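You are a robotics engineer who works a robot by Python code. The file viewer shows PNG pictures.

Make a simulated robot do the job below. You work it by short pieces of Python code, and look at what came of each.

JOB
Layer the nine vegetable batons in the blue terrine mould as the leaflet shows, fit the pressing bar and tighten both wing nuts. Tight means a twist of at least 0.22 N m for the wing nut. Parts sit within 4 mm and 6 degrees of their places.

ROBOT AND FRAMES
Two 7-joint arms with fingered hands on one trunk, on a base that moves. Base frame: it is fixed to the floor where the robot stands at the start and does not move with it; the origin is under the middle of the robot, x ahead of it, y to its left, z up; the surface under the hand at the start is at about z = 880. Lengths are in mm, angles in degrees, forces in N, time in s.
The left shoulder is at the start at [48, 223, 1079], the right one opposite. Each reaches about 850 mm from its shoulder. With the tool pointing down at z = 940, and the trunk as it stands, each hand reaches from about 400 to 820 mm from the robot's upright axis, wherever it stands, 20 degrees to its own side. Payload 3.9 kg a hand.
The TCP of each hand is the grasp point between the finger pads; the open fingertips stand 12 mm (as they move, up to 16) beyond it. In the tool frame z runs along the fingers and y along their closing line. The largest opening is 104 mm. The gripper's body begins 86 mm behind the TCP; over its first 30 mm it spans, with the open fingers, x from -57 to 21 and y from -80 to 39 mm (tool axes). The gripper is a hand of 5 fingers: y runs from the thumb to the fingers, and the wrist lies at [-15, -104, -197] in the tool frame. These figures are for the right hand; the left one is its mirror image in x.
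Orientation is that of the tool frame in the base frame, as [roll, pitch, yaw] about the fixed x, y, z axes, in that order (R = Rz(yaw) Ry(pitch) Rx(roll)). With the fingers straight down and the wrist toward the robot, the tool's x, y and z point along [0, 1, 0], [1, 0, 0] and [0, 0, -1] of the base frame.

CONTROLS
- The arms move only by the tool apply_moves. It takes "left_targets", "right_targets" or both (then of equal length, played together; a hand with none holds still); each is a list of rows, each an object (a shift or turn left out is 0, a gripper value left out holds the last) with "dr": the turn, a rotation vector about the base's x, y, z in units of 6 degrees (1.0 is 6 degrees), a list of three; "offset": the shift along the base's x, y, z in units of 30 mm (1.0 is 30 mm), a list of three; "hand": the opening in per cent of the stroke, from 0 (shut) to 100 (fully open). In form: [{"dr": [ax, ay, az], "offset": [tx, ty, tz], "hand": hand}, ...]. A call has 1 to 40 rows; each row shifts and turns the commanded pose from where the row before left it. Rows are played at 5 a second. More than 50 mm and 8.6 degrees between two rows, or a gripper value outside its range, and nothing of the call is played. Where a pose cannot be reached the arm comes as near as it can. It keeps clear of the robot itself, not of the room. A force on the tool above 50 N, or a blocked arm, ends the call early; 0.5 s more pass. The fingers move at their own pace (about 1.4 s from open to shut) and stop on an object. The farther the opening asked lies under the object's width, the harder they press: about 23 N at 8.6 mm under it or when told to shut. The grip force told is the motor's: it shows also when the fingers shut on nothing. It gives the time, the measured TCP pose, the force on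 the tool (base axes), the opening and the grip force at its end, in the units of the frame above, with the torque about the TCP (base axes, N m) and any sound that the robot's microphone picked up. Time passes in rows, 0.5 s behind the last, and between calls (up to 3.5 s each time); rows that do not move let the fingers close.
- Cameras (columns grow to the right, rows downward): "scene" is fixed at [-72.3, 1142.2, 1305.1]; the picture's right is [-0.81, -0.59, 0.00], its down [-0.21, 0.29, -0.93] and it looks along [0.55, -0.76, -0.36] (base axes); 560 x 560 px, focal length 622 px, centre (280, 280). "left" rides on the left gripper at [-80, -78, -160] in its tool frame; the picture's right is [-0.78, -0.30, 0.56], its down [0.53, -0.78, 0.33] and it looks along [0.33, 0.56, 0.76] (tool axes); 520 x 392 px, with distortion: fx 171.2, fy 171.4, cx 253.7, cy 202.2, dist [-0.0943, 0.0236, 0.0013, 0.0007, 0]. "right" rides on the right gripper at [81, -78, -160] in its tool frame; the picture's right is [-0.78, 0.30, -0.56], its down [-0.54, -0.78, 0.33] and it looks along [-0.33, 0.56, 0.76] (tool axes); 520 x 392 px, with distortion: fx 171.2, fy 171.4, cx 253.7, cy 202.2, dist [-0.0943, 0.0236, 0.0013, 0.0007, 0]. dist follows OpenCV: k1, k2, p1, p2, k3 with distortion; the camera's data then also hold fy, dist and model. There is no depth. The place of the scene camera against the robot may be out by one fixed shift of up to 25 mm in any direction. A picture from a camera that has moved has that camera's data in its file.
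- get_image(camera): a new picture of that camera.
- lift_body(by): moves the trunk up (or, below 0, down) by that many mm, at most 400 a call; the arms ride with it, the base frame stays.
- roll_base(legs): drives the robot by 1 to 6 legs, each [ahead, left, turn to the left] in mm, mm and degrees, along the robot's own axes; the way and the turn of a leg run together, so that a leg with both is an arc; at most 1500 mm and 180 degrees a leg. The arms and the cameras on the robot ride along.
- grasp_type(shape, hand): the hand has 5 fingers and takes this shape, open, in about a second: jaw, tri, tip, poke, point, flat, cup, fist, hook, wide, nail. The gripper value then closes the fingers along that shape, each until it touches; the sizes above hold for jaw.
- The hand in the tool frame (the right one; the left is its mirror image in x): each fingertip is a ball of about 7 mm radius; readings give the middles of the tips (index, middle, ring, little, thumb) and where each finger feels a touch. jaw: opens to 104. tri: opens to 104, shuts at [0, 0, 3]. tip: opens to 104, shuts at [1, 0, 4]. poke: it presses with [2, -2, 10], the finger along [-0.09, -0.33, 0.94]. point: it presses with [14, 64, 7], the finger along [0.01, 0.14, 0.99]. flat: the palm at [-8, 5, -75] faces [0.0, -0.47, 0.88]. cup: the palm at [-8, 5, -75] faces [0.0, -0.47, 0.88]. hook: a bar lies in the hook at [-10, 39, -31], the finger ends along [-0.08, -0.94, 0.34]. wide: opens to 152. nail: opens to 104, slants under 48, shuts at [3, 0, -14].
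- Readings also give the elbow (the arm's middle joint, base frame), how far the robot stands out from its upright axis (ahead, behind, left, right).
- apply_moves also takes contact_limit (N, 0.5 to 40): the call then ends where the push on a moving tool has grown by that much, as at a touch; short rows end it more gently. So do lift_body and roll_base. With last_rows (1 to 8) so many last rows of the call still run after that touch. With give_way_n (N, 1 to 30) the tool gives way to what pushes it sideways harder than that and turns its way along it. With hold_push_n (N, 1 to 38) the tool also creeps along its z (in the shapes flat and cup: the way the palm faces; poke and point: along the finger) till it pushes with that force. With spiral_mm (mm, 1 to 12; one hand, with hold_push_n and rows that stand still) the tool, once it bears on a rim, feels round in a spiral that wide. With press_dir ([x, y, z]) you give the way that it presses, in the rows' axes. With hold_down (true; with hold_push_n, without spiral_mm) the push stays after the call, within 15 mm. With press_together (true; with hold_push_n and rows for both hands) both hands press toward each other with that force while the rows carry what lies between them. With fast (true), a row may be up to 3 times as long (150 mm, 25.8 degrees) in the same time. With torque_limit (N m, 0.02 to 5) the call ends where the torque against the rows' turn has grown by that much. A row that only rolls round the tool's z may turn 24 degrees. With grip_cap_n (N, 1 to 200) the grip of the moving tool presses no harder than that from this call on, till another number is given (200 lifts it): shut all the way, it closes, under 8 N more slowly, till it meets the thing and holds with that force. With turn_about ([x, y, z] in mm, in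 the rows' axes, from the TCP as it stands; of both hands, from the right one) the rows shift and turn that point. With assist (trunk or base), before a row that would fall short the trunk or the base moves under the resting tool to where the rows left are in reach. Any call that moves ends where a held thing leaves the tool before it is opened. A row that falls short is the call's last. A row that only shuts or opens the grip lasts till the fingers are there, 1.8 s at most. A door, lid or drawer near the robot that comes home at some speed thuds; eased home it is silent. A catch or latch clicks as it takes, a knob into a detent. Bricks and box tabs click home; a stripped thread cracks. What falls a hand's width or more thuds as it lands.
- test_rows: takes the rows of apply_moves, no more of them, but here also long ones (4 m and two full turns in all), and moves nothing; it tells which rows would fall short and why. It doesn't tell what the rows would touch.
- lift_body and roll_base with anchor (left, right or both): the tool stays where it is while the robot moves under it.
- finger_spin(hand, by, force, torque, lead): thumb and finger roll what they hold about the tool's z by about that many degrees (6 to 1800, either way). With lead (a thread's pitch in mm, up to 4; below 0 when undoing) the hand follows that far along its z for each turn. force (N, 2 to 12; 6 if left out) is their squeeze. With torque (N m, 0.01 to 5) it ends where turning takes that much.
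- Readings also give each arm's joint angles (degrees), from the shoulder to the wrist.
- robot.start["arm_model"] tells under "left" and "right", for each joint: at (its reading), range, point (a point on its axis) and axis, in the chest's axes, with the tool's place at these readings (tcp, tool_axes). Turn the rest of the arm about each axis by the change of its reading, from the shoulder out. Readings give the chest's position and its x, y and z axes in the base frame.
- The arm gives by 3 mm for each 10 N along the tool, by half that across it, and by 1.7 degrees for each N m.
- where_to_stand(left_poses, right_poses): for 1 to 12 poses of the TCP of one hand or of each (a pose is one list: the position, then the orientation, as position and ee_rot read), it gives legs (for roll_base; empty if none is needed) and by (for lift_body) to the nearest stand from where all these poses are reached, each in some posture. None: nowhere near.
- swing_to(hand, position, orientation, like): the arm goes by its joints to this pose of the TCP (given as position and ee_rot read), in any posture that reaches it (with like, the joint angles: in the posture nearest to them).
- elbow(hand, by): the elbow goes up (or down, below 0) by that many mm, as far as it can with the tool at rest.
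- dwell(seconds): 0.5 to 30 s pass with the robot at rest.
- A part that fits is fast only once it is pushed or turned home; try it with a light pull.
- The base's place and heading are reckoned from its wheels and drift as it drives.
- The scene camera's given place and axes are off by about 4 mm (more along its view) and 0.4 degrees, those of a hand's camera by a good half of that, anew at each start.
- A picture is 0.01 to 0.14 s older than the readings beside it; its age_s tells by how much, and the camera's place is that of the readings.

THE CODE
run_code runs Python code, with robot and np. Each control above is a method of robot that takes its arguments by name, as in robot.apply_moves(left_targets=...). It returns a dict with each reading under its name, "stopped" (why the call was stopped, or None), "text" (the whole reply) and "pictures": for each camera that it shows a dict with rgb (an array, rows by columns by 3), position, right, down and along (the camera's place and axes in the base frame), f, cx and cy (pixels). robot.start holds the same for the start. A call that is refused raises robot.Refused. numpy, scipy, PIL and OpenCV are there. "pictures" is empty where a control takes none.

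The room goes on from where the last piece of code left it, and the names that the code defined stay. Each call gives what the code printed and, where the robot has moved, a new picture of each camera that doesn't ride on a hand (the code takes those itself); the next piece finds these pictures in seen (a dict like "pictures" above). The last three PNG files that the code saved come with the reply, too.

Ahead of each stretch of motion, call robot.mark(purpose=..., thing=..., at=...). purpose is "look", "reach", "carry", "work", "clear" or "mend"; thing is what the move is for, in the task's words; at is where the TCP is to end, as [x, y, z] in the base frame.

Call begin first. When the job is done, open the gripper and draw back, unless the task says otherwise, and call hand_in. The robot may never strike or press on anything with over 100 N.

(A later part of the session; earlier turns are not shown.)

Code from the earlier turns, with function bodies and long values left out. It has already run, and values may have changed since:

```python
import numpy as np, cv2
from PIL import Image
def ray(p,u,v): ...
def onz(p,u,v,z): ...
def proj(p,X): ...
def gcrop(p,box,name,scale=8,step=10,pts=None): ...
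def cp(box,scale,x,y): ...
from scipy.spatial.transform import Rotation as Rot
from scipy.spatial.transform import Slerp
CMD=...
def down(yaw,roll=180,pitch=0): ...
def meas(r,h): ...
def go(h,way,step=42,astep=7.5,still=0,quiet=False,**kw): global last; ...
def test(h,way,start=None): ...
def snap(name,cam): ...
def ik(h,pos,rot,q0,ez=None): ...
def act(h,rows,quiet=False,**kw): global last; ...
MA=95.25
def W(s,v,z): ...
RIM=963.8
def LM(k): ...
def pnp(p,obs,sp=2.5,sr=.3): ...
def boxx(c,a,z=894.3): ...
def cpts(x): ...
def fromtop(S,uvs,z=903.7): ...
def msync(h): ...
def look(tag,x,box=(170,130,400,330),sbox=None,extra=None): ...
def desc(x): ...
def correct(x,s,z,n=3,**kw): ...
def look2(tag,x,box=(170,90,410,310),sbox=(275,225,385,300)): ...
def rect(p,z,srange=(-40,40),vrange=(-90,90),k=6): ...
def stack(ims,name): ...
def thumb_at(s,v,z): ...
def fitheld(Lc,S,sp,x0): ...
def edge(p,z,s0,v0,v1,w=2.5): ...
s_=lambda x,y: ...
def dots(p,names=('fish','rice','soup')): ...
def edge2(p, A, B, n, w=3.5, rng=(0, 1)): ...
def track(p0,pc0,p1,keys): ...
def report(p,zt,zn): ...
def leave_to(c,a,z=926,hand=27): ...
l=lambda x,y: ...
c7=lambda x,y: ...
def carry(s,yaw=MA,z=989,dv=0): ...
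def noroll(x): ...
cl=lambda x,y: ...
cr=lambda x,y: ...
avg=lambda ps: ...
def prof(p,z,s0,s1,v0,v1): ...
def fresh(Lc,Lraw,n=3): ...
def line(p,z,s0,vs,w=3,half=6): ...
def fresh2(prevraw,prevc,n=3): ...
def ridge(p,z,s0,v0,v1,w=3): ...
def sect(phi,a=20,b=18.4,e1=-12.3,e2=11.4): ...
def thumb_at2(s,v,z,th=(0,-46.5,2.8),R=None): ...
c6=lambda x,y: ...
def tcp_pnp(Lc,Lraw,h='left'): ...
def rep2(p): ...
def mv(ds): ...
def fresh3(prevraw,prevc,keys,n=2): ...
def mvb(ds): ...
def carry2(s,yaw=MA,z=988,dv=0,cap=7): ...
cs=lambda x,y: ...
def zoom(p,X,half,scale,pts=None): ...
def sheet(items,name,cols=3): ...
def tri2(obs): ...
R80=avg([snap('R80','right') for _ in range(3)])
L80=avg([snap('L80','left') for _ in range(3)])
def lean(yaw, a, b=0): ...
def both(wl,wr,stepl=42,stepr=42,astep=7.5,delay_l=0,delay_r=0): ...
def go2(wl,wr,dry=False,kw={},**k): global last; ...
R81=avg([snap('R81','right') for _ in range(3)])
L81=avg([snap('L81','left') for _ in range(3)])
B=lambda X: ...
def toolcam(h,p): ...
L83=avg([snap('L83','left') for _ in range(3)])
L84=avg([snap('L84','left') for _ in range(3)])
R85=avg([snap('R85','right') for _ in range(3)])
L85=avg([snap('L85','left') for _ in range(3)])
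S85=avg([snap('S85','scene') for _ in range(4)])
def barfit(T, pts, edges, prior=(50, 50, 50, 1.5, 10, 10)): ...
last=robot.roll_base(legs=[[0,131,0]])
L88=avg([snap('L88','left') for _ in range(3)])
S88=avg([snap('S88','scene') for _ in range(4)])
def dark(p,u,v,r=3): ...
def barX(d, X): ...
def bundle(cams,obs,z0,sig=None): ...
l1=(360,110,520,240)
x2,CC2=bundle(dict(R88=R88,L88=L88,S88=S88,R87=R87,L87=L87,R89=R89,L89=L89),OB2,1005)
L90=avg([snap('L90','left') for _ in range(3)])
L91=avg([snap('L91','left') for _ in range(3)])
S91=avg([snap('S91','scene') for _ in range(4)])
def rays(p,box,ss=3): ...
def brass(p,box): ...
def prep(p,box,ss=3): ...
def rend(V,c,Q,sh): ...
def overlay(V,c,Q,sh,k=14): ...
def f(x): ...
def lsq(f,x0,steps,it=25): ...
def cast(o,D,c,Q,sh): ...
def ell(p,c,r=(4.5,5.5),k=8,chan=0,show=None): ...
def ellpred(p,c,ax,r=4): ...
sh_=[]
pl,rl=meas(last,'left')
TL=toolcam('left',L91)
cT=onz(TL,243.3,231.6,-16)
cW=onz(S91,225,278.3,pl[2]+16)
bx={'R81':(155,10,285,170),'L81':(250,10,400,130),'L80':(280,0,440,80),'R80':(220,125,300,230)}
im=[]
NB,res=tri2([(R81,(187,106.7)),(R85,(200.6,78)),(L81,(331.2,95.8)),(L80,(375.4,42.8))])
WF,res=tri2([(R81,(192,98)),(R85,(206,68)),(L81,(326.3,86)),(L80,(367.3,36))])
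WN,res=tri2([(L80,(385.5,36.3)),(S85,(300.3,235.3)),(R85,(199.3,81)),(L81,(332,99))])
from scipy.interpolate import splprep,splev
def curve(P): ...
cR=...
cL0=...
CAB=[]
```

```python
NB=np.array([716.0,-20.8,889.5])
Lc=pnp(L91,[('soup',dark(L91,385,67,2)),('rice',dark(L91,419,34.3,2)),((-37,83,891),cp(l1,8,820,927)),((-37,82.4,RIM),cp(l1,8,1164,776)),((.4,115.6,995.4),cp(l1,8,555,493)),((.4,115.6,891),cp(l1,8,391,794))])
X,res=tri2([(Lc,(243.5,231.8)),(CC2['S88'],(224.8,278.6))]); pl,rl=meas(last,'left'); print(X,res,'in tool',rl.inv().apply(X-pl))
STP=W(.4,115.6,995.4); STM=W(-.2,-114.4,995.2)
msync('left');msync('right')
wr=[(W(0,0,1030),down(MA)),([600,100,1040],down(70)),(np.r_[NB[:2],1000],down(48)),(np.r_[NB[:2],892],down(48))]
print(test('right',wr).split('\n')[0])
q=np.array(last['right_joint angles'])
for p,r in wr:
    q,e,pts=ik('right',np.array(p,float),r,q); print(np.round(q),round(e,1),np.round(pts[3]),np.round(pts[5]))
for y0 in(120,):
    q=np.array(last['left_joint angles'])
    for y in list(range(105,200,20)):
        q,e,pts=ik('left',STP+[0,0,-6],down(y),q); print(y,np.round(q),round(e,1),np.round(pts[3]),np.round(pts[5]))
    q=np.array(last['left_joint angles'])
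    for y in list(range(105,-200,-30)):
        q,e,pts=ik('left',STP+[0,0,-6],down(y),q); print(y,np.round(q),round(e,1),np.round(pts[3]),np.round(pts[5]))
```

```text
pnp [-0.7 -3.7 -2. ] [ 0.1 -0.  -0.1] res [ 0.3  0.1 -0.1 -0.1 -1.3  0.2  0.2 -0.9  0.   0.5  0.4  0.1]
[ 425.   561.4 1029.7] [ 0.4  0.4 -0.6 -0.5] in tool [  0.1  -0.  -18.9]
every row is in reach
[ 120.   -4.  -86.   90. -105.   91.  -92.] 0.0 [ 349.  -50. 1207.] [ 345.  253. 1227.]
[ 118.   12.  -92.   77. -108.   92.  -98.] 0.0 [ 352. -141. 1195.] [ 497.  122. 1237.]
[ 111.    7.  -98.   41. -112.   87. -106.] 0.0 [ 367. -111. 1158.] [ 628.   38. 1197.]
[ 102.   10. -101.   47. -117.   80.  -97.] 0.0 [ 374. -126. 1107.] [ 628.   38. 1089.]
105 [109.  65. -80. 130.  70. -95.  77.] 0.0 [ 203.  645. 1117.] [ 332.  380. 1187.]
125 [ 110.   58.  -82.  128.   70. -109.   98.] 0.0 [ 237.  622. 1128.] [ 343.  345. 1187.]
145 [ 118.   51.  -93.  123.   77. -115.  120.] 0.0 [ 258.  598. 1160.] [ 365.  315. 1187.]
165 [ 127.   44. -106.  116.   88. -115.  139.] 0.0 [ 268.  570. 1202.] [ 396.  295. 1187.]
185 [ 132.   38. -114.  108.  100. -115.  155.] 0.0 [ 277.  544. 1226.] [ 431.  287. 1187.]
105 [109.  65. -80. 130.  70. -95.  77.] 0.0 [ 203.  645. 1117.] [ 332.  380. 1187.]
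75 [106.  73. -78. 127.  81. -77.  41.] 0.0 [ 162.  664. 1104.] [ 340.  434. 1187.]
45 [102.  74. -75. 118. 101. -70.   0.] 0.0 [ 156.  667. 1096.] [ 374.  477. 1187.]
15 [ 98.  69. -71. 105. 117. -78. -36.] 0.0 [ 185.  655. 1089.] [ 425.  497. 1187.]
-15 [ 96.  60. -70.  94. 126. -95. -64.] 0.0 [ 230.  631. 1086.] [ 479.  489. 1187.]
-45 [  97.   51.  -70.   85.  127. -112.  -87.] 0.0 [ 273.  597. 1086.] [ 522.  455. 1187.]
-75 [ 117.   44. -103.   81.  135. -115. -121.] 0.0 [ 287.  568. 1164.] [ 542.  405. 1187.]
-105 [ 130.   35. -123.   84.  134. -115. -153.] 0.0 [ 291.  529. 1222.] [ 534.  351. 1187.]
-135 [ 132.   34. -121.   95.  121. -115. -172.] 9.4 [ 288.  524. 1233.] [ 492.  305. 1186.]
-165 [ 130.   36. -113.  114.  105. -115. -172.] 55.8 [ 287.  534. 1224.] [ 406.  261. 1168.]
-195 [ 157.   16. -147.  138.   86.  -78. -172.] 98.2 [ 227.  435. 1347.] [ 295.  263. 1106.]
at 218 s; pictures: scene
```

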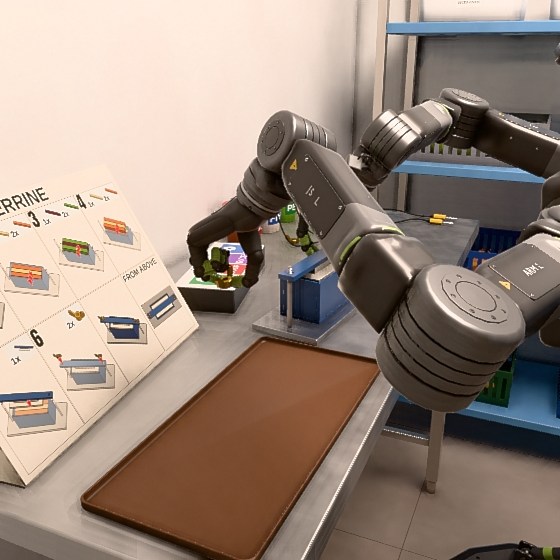

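```python
def upright(yaw,tx,ty):
    r=down(yaw); a=r.apply(np.array([np.tan(np.radians(tx)),np.tan(np.radians(ty)),-1.])); a/=np.linalg.norm(a); ax=np.cross(a,[0,0,1]); n=np.linalg.norm(ax)
    return Rot.from_rotvec(ax/max(n,1e-9)*np.arcsin(n))*r
robot.mark(purpose='clear',thing='pressing bar',at=[450,272,1025])
msync('right'); p0,r0=CMD['right']
act('right',[{'offset':[0,0,0],'hand':44},{'offset':[0,0,0]},{'offset':[0,0,8/30]},{'offset':[0,-2/30,16/30]},{'offset':[2/30,-6/30,16/30]}],quiet=True)
print(last['stopped'],last['right_position'],last['right_finger_gap'])
robot.mark(purpose='carry',thing='wing nut',at=[437,392,988])
msync('right'); msync('left')
rN=upright(128,7,5); HT=np.array([0.1,0,-18.9])
pN=STP+[0,0,15.5]-rN.apply(HT); print(pN)
wl=[(pN+[-3,45,14],Slerp([0,1],Rot.concatenate([CMD['left'][1],rN]))(.8),None,32),(pN+[0,6,5],rN,None,20),(pN,rN,None,4)]
wr=[([590,110,1040],down(72),None,44),(np.r_[NB[:2],1000],down(48),None,36)]
print(go2(wl,wr,dry=True,delay_l=2)[1].split('\n')[0])
go2(wl,wr,delay_l=2)
R92=avg([snap('R92','right') for _ in range(3)]); L92=avg([snap('L92','left') for _ in range(3)]); S92=avg([snap('S92','scene') for _ in range(4)])
Image.fromarray(R92['rgb']).resize((1560,1176),Image.BICUBIC).save('r.png')
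gcrop(L92,(205,170,315,280),'a.png',scale=10,step=5)
gcrop(S92,(260,235,325,295),'b.png',scale=16,step=5)
```

```text
None [450.1, 270.5, 1022.0] 46.3
[437.1 394.9 992.2]
every row is in reach
t 224.3 stopped None
  left_position [436.2, 394.8, 994.0]
  left_ee_rot [175.0, -7.0, 128.1]
  left_force [-0.2, 0.4, -0.8]
  left_moment [0.01, 0.0, 0.0]
  left_finger_gap 10.9
  left_gripper_force 7.8
  left_shape nail
  left_fingertips [[-3.3, 11.9, -13.6], [8.8, -1.9, -58.2], [25.0, -4.2, -64.9], [36.4, -5.3, -69.8], [-2.0, -15.0, -15.8]]
  left_touch [[-1.5, 8.7, -10.4], None, None, None, [-0.5, -9.8, -13.7]]
  left_joint angles [121.7, 51.7, -97.6, 127.5, 70.9, -110.5, 103.2]
  left joints allow a turn about the tool's z of [250.0, -90.0]
  right joints allow a turn about the tool's z of [10.0, -60.0]
  err [-0.9 -0.1  1.8]
t 224.3 stopped None
  right_position [719.8, -19.4, 999.6]
  right_ee_rot [-179.8, 0.1, 48.0]
  right_force [0.1, -0.4, 0.6]
  right_moment [0.02, 0.0, -0.01]
  right_finger_gap 46.4
  right_gripper_force 0.0
  right_shape tri
  right_fingertips [[8.5, 30.3, 4.0], [-9.1, 30.4, 3.9], [-24.9, -7.0, -55.2], [-35.3, -9.0, -62.0], [-0.4, -30.7, 2.9]]
  right_joint angles [110.7, 5.6, -98.0, 38.0, -111.8, 85.9, -106.7]
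  left joints allow a turn about the tool's z of [250.0, -90.0]
  right joints allow a turn about the tool's z of [10.0, -60.0]
  err [ 3.8  1.4 -0.4]
at 224 s; pictures: scene, r.png, a.png, b.png
```

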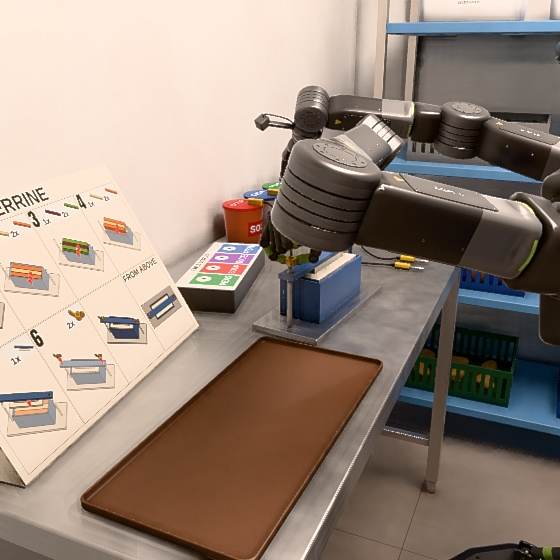

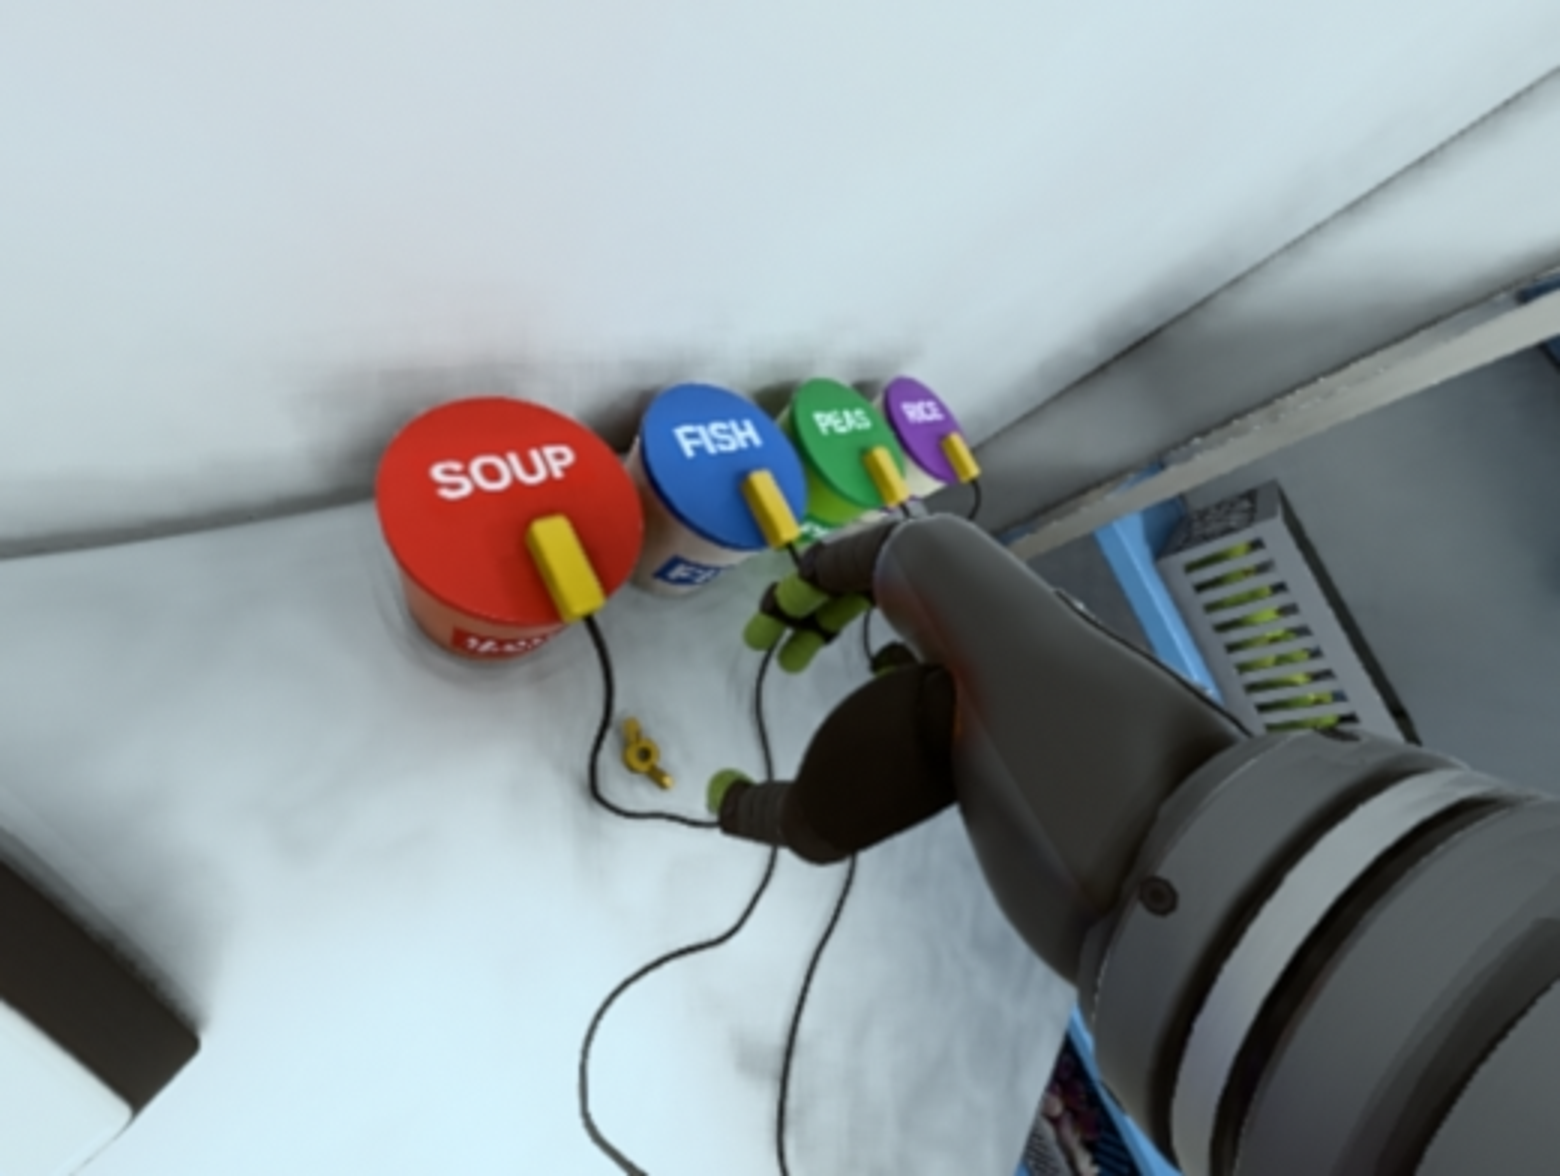

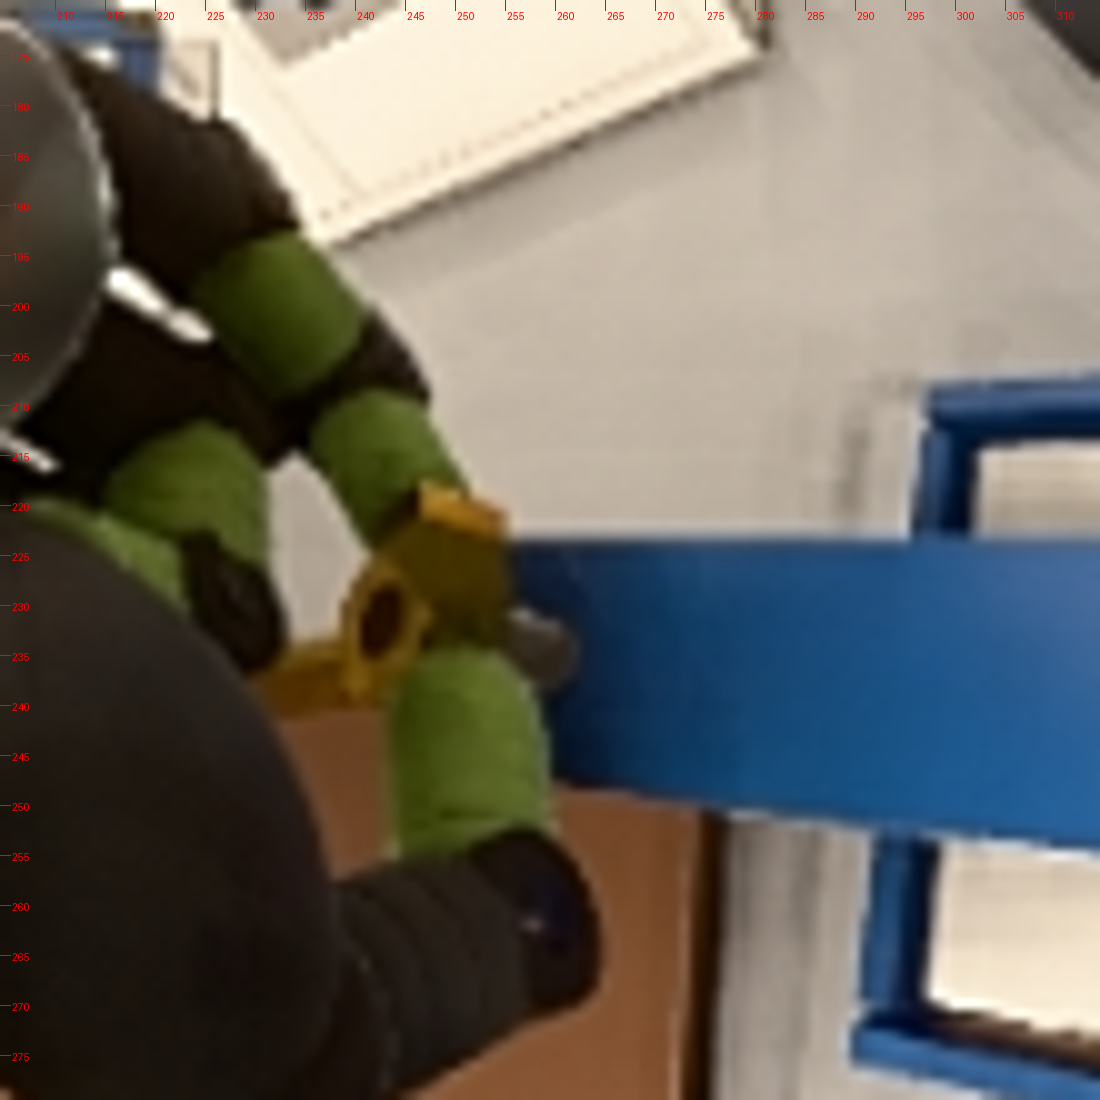

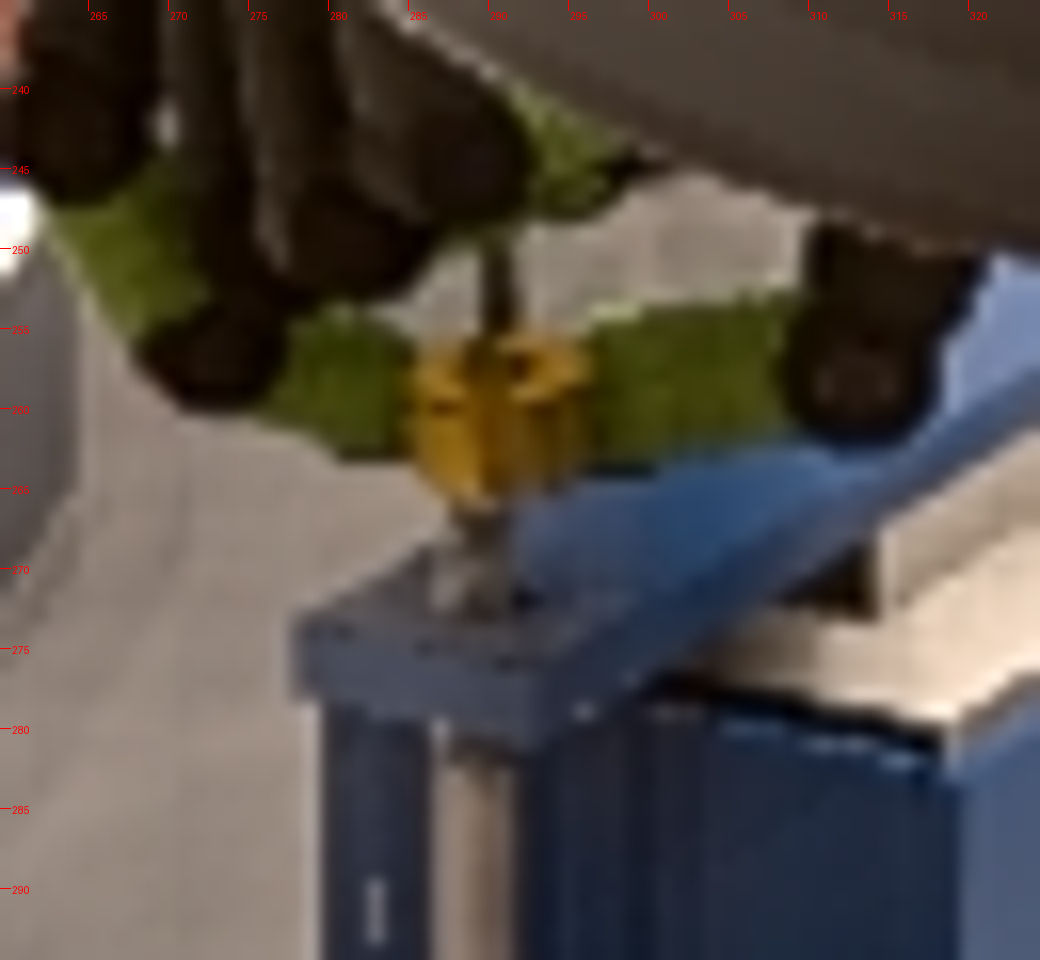

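```python
sh_=[]; print(ell(L92,(242.3,231.2),(3.4,4.8),show=sh_))
la=(205,170,315,280)
Image.fromarray(L92['rgb']).resize((1560,1176),Image.BICUBIC).save('l.png')
S92=avg([snap('S92','scene') for _ in range(8)]); S92c=dict(CC2['S88'],rgb=np.clip(S92['rgb']*1.7,0,255).astype(np.uint8))
gcrop(S92c,(278,245,303,278),'b.png',scale=30,step=5,pts=[STP,STP+[0,0,15.5],STP+[0,0,-9.4]])
L92b=dict(L92,rgb=np.clip(L92['rgb']*1.6,0,255).astype(np.uint8))
gcrop(L92b,(228,212,272,250),'a.png',scale=22,step=5,pts=[STP,STP+[0,0,15.5],STP+[0,0,-9.4]])
```

```text
(array([242.8, 231.6]), array([7.6, 4. ]), np.float64(108.0))
at 224 s; pictures: l.png, b.png, a.png
```

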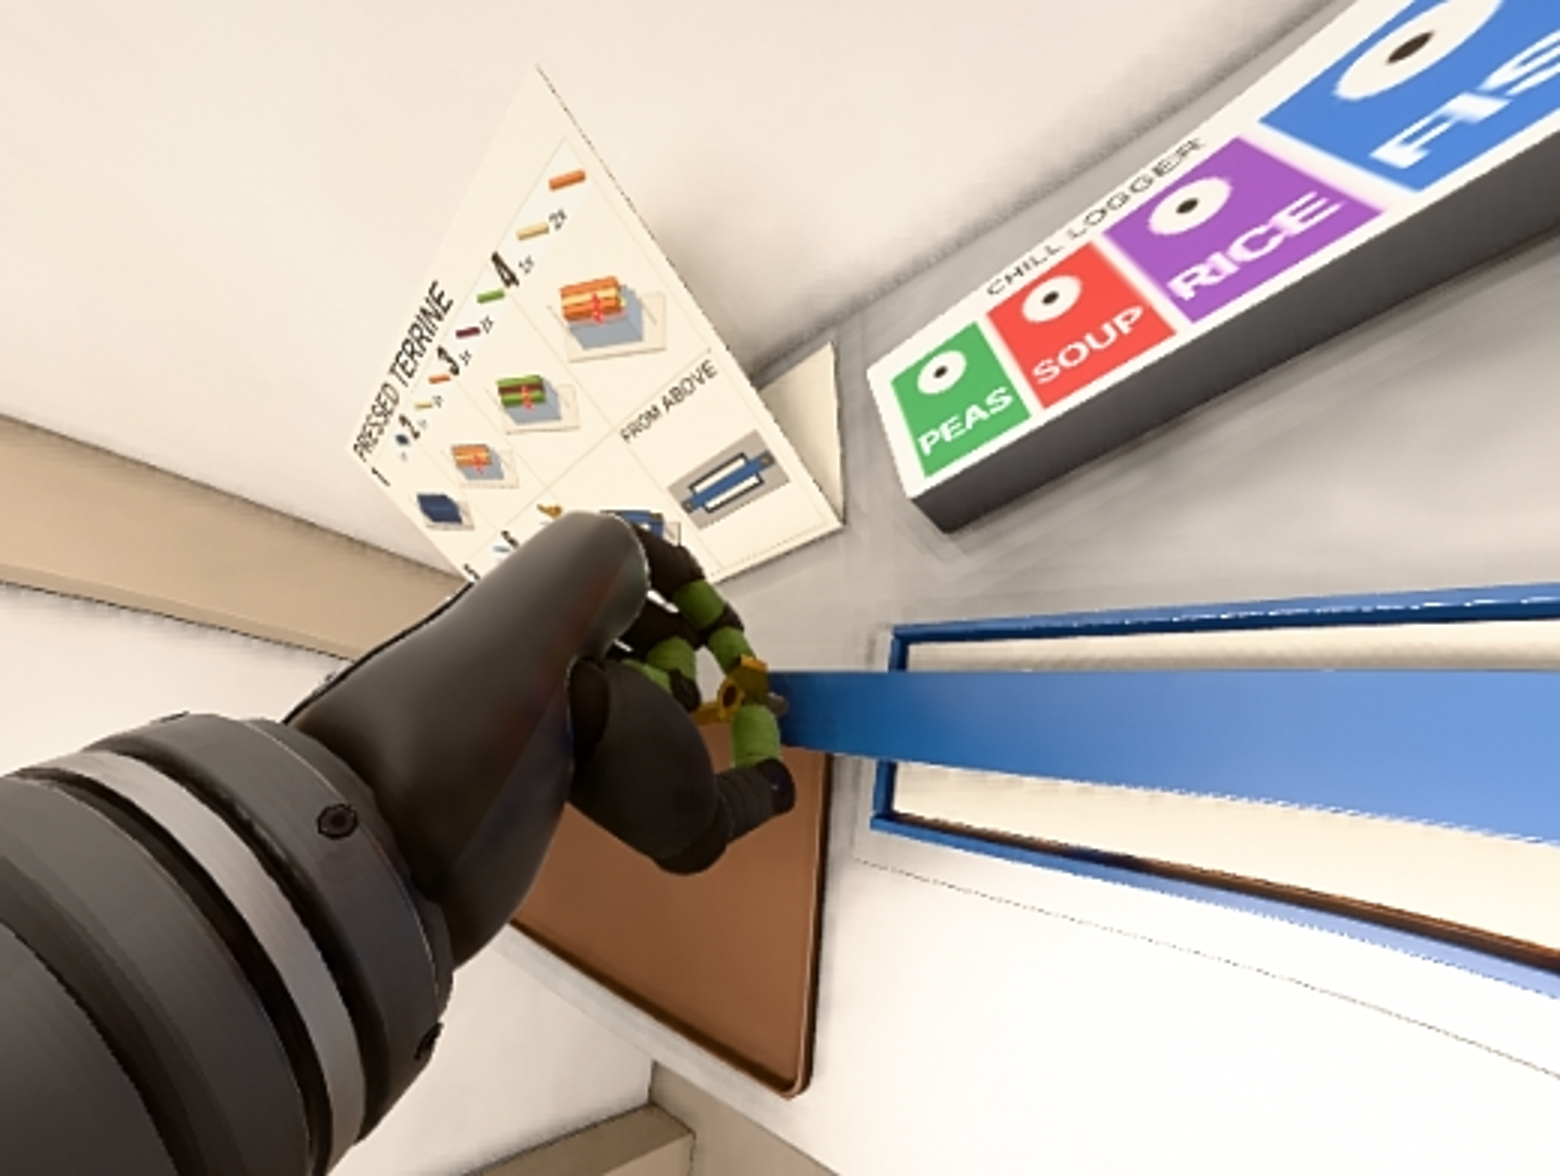

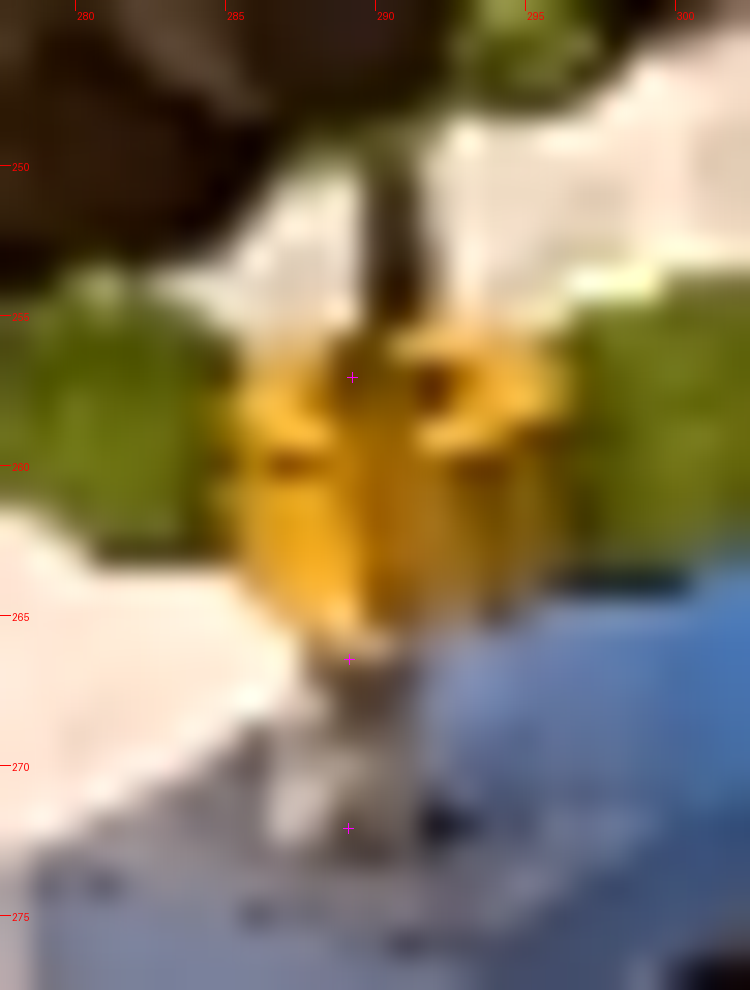

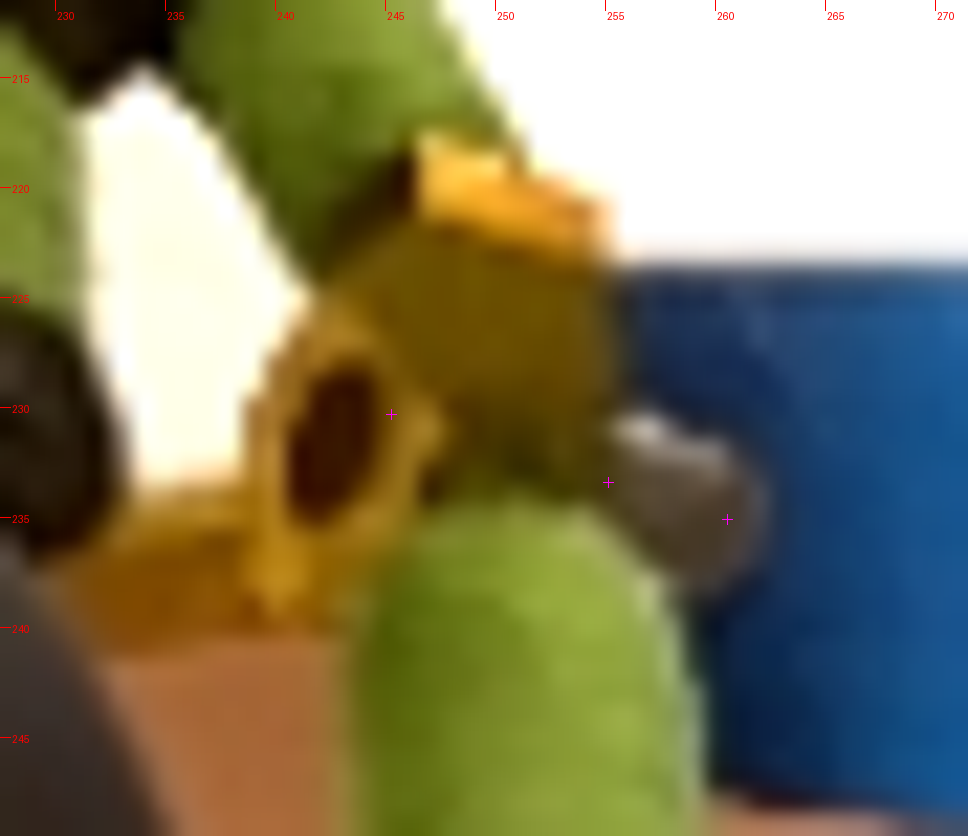

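```python
Lc=pnp(L92,[('soup',dark(L92,350,99,2)),('rice',dark(L92,395.3,68.3,3)),((.4,115.6,986),(259.0,235.0)),((-37,82.4,RIM),cp(la,10,850,1057)),((37,82.4,RIM),cp(la,10,920,385))])
X,res=tri2([(Lc,(242.8,231.6)),(CC2['S88'],(290.6,257.7))]); pl,rl=meas(last,'left'); print(X,res,'in tool',rl.inv().apply(X-pl),'off stud',X-STP, 'tool axes',down(128).inv().apply(X-STP))
TL=toolcam('left',L92); cT=onz(TL,242.8,231.6,-21)
for tx,ty in [(0,0),(12,10),(14,10),(14,12),(16,10),(12,14)]:
    ax=np.array([np.tan(np.radians(tx)),np.tan(np.radians(ty)),-1]); a,b=ellpred(TL,cT,ax); print(tx,ty,round(a[1]/a[0],3),b,ellpred(S92,X,rl.apply(ax),8.5))
```

```text
pnp [ 0.2 -2.2 -1.2] [-0.1  0.2  0. ] res [-0.1  0.1 -0.   0.  -0.6 -0.5  0.2  0.1  0.5  0.3]
[ 435.1  392.  1010.5] [ 0.1  0.2 -0.2 -0.1] in tool [  0.4  -1.1 -16.7] off stud [-2.  -0.2 15.1] tool axes [  1.1  -1.7 -15.1]
0 0 0.761 108.6 (array([11. ,  2.2]), np.float64(5.2))
12 10 0.566 107.6 (array([11. ,  4.4]), np.float64(175.5))
14 10 0.546 106.0 (array([11. ,  4.8]), np.float64(175.6))
14 12 0.527 107.7 (array([11. ,  4.8]), np.float64(173.4))
16 10 0.524 104.4 (array([11. ,  5.1]), np.float64(175.7))
12 14 0.528 111.0 (array([11. ,  4.4]), np.float64(171.2))
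at 224 s; pictures: none, as the robot has not moved
```

```python
msync('left'); HT=np.array([0.4,-1.1,-16.7]); rN=upright(128,13,10.5)
P=lambda h: STP+[0,0,h]-rN.apply(HT)
go('left',[(P(13.5),rN,None,2),(P(5),rN,None,1.5)],astep=4,contact_limit=2.0)
pl,rl=meas(last,'left'); print('hub top off stud',pl+rl.apply(HT)-STP)
L93=avg([snap('L93','left') for _ in range(3)]); S93=avg([snap('S93','scene') for _ in range(8)])
def looknut(L,S,name='a.png',c=STP):
    Sc=dict(CC2['S88'],rgb=np.clip(S['rgb']*1.7,0,255).astype(np.uint8)); u,v=np.round(proj(Sc,c)[0]).astype(int)
    gcrop(Sc,(u-20,v-22,u+20,v+16),'t1.png',scale=20,step=5,pts=[c,c+[0,0,10.5]])
    gcrop(dict(L,rgb=np.clip(L['rgb']*1.6,0,255).astype(np.uint8)),(228,212,272,250),'t2.png',scale=20,step=5)
    sheet([Image.open('t1.png').copy(),Image.open('t2.png').copy()],name,2)
    import os; os.remove('t1.png'); os.remove('t2.png')
looknut(L93,S93); print(ell(L93,(242.8,231.5),(3.4,4.8)))
```

```text
t 226.6 stopped stopped in row 8 (left hand): the force on the tool changed by as much as was asked; the commanded pose now lies on the row's line, as far along as the tool got
  left_position [439.8, 397.3, 983.7]
  left_ee_rot [169.7, -13.0, 129.2]
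  left_force [-1.1, 0.5, -2.8]
  left_moment [-0.02, 0.01, -0.01]
  left_finger_gap 10.9
  left_gripper_force 7.6
  left_shape nail
  left_fingertips [[-3.1, 11.6, -14.2], [8.8, -1.9, -58.2], [25.0, -4.2, -64.9], [36.4, -5.3, -69.8], [-2.9, -14.3, -15.2]]
  left_touch [[-0.8, 6.8, -10.2], None, None, None, [-1.4, -8.5, -13.9]]
  left_joint angles [133.9, 44.4, -115.7, 127.7, 72.1, -105.7, 107.7]
  left joints allow a turn about the tool's z of [260.0, -80.0]
  stopped in row 8 (left hand) the force on the tool changed by as much as was asked; the commanded pose now lies on the row's line, as far along as the tool got
  rows 8 cmd [439.8 397.3 983.7] err [0. 0. 0.]
hub top off stud [1.6 0.  4.2]
(array([243.6, 232.2]), array([7.5, 4.3]), np.float64(105.9))
at 227 s; pictures: scene, a.png
```

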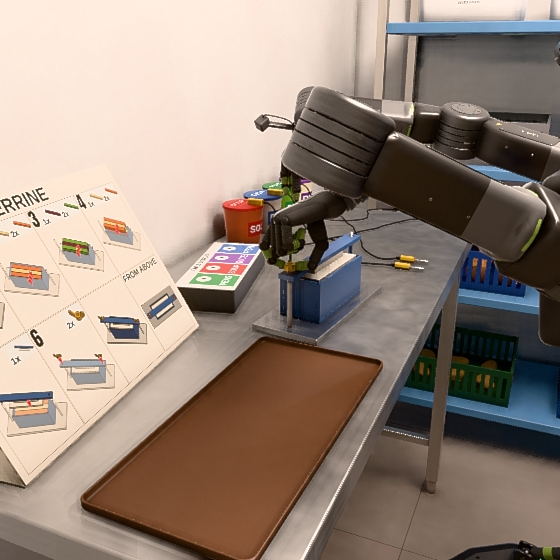

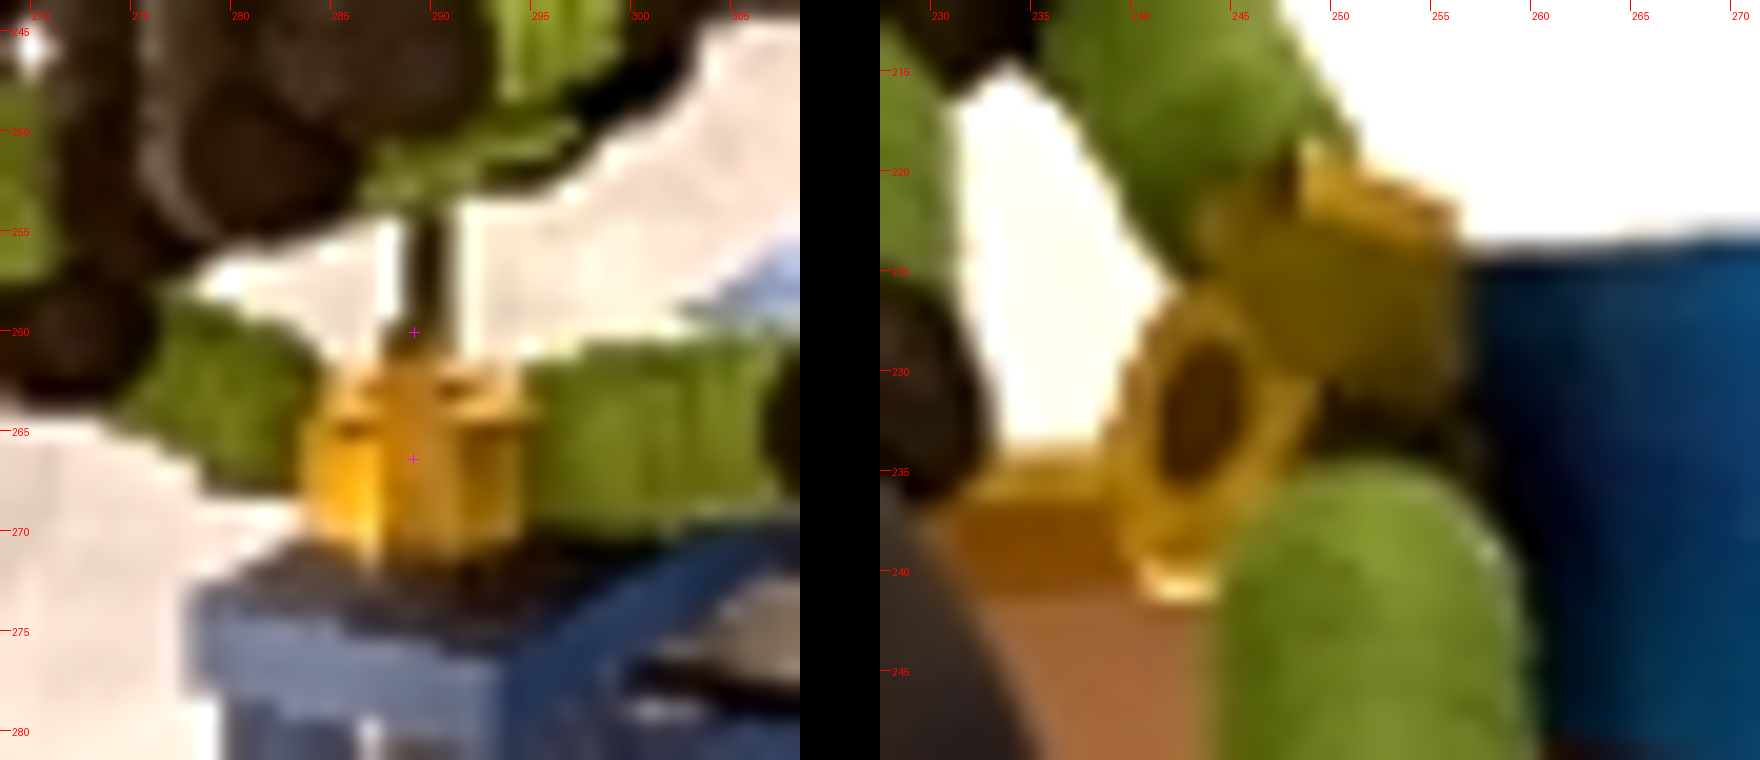

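```python
def arc(h,ax,total,pitch=0,step=8.3,start=None,ease=True,dz0=0):
    # turn the hand about the vertical through ax by total degrees (negative = clockwise from above)
    p0,r0=CMD[h] if start is None else start; n=int(np.ceil(abs(total)/step)); rows=[]; p=p0
    angs=np.linspace(0,total,n+1)
    for a0,a in zip(angs[:-1],angs[1:]):
        q=np.r_[ax[:2],0]+Rot.from_euler('z',a,degrees=True).apply(p0-np.r_[ax[:2],0])+[0,0,pitch*a/360+dz0]
        rows.append({'offset':((q-p)/30).tolist(),'dr':[0,0,(a-a0)/6]}); p=q
    return rows
msync('left'); pl,rl=CMD['left']; AXP=pl+rl.apply(HT)+[-.7,.3,0]; print(AXP)
for tot in(-180,-225,-270):
    print(tot,robot.test_rows(left_targets=arc('left',AXP,tot,2))['text'].split('\n')[0][:260])
```

```text
[438.  392.5 999.6]
-180 every row is in reach
-225 every row is in reach
-270 left hand would fall short: row 29, 30, 31, 32, 33 (row 29: joint 3, 6, 7 at its end (1 is at the shoulder); short by 2.0 mm and 7.0 degrees; another posture of the arm reaches the last pose; with assist the robot looks for a place from which the rows are in r
at 227 s; pictures: scene
```

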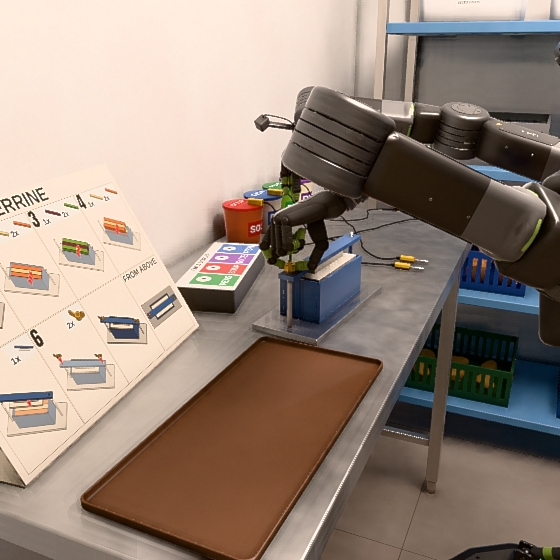

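```python
robot.mark(purpose='work',thing='wing nut',at=[437,392,983])
act('left',arc('left',AXP,-180,2.0,dz0=-0.7),torque_limit=0.12,contact_limit=7)
pl,rl=meas(last,'left'); print('hub top off stud',pl+rl.apply(HT)-STP); print([l for l in last['text'].split('\n') if 'sound' in l or 'hear' in l])
L94=avg([snap('L94','left') for _ in range(3)]); S94=avg([snap('S94','scene') for _ in range(8)])
looknut(L94,S94); Image.fromarray(L94['rgb']).resize((1040,784),Image.BICUBIC).save('l.png')
```

```text
t 229.4 stopped stopped in row 9 (left hand): the force on the tool changed by as much as was asked; the commanded pose now lies on the row's line, as far along as the tool got
  left_position [443.1, 391.6, 985.1]
  left_ee_rot [169.3, -13.1, 65.5]
  left_force [-2.9, -1.8, -0.8]
  left_moment [0.08, -0.04, 0.07]
  left_finger_gap 10.8
  left_gripper_force 7.8
  left_shape nail
  left_fingertips [[-3.5, 10.8, -14.4], [8.8, -1.9, -58.2], [25.0, -4.2, -64.9], [36.4, -5.3, -69.8], [-4.4, -14.1, -14.6]]
  left_touch [[0.8, 6.1, -10.6], None, None, None, [-1.8, -10.4, -13.8]]
  left_joint angles [140.3, 76.3, -118.5, 135.6, 68.1, -59.6, 36.9]
  left joints allow a turn about the tool's z of [210.0, -120.0]
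  stopped in row 9 (left hand) the force on the tool changed by as much as was asked; the commanded pose now lies on the row's line, as far along as the tool got
hub top off stud [ 0.8 -1.8  5.6]
[]
at 229 s; pictures: scene, a.png, l.png
```

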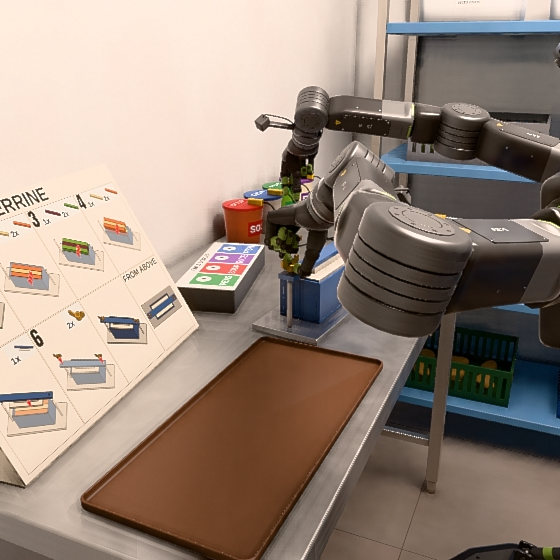

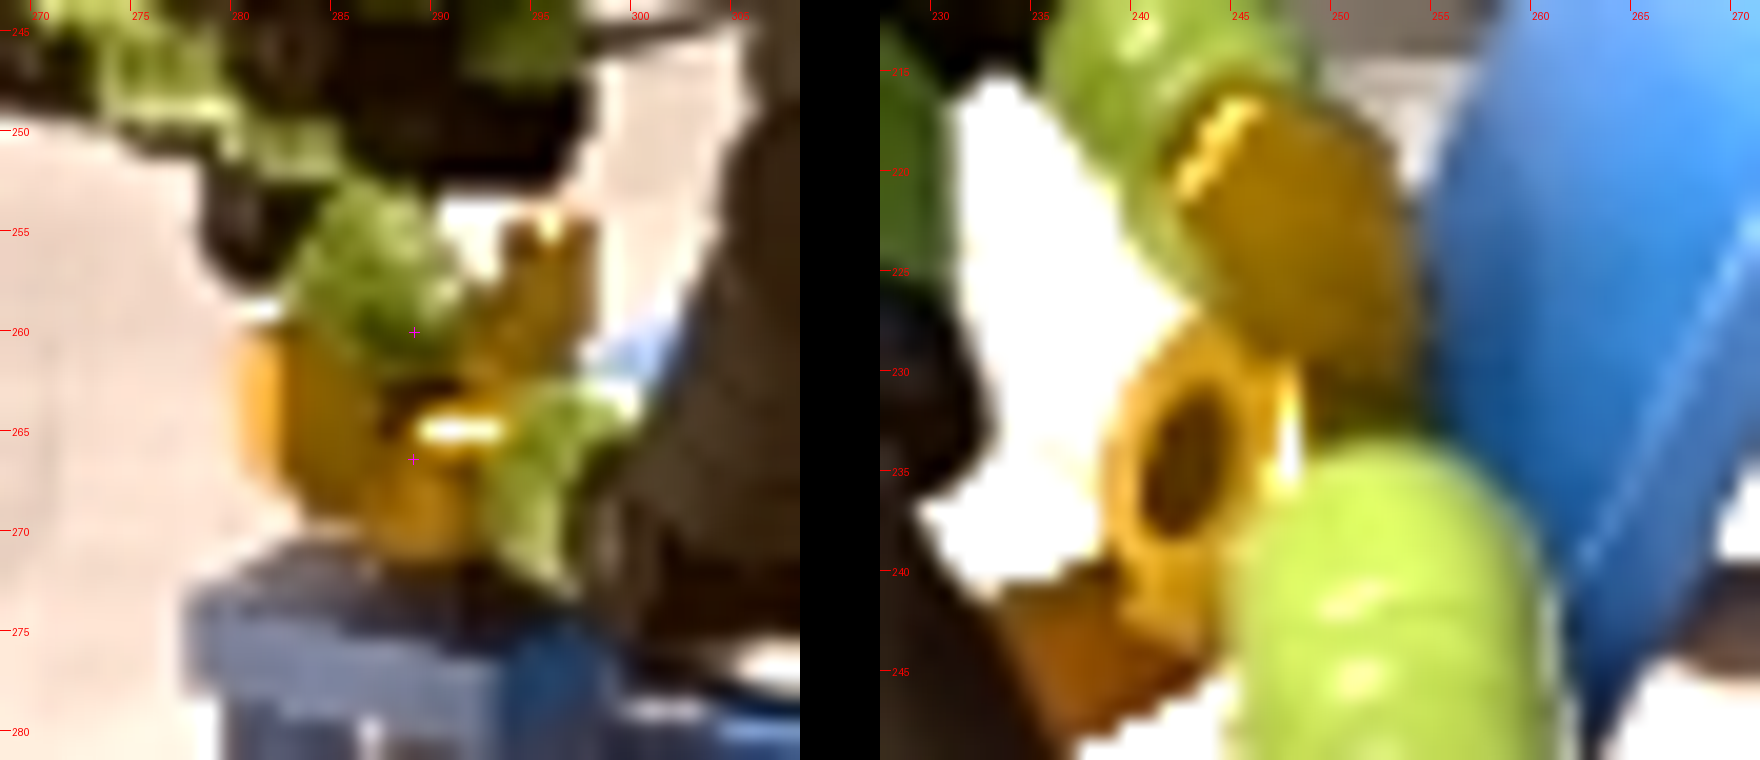

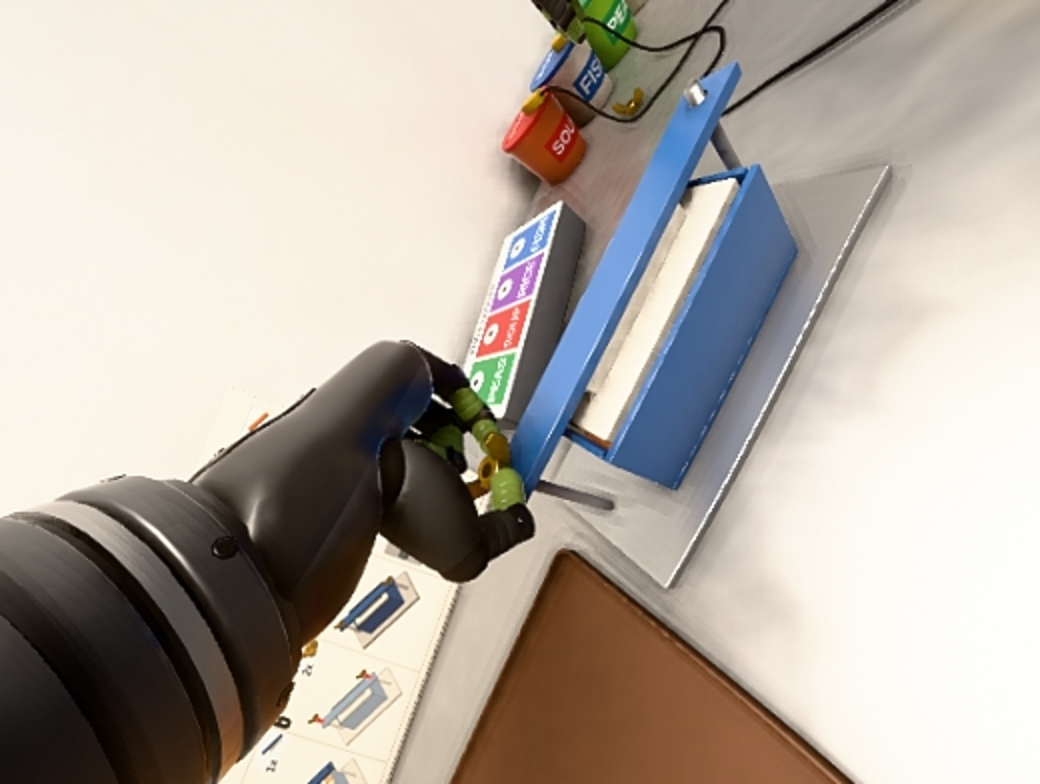

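```python
FK={'left':np.array([-1.5,-.8,0])}
def forkpose(h,ax,yaw,z):
    r=down(yaw); return np.r_[ax[:2],z]-r.apply(FK[h]),r
def seqrows(h,poses,start=None):
    p,r=CMD[h] if start is None else start; rows=[]
    for w in poses:
        q,s=w[0],w[1]; row={'offset':((q-p)/30).tolist(),'dr':(np.degrees((s*r.inv()).as_rotvec())/6).tolist()}
        if len(w)>2 and w[2] is not None: row['hand']=float(w[2])
        rows.append(row); p,r=q,s
    return rows,[p,r]
msync('left'); p0,r0=CMD['left']; AXP=STP+[.5,-.3,0]
p1,r1=forkpose('left',AXP,32,988.5); c0_=p0+r0.apply([-1.5,-.8,-15]); c1_=p1+r1.apply([-1.5,-.8,-15]); sl=Slerp([0,1],Rot.concatenate([r0,r1]))
poses=[(p0,r0,20)]+[(c0_+(c1_-c0_)*t-sl(t).apply([-1.5,-.8,-15]),sl(t)) for t in np.linspace(0,1,6)[1:]]
poses+=[forkpose('left',AXP,y,988.5-(32-y)/360*2) for y in np.linspace(32,-55,7)[1:]]
rows,end=seqrows('left',poses); print(np.round([np.linalg.norm(r['dr'])*6 for r in rows],1))
print(robot.test_rows(left_targets=rows)['text'])
```

```text
[ 0.   7.3  7.3  7.3  7.3  7.3 14.5 14.5 14.5 14.5 14.5 14.5]
every row is in reach
left fingertips at the last pose, as now bent (base frame): [[428.0, 387.0, 1002.0], [445.0, 384.0, 1046.0], [456.0, 372.0, 1052.0], [465.0, 364.0, 1057.0], [448.0, 402.0, 1002.0]]
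at 229 s; pictures: scene
```

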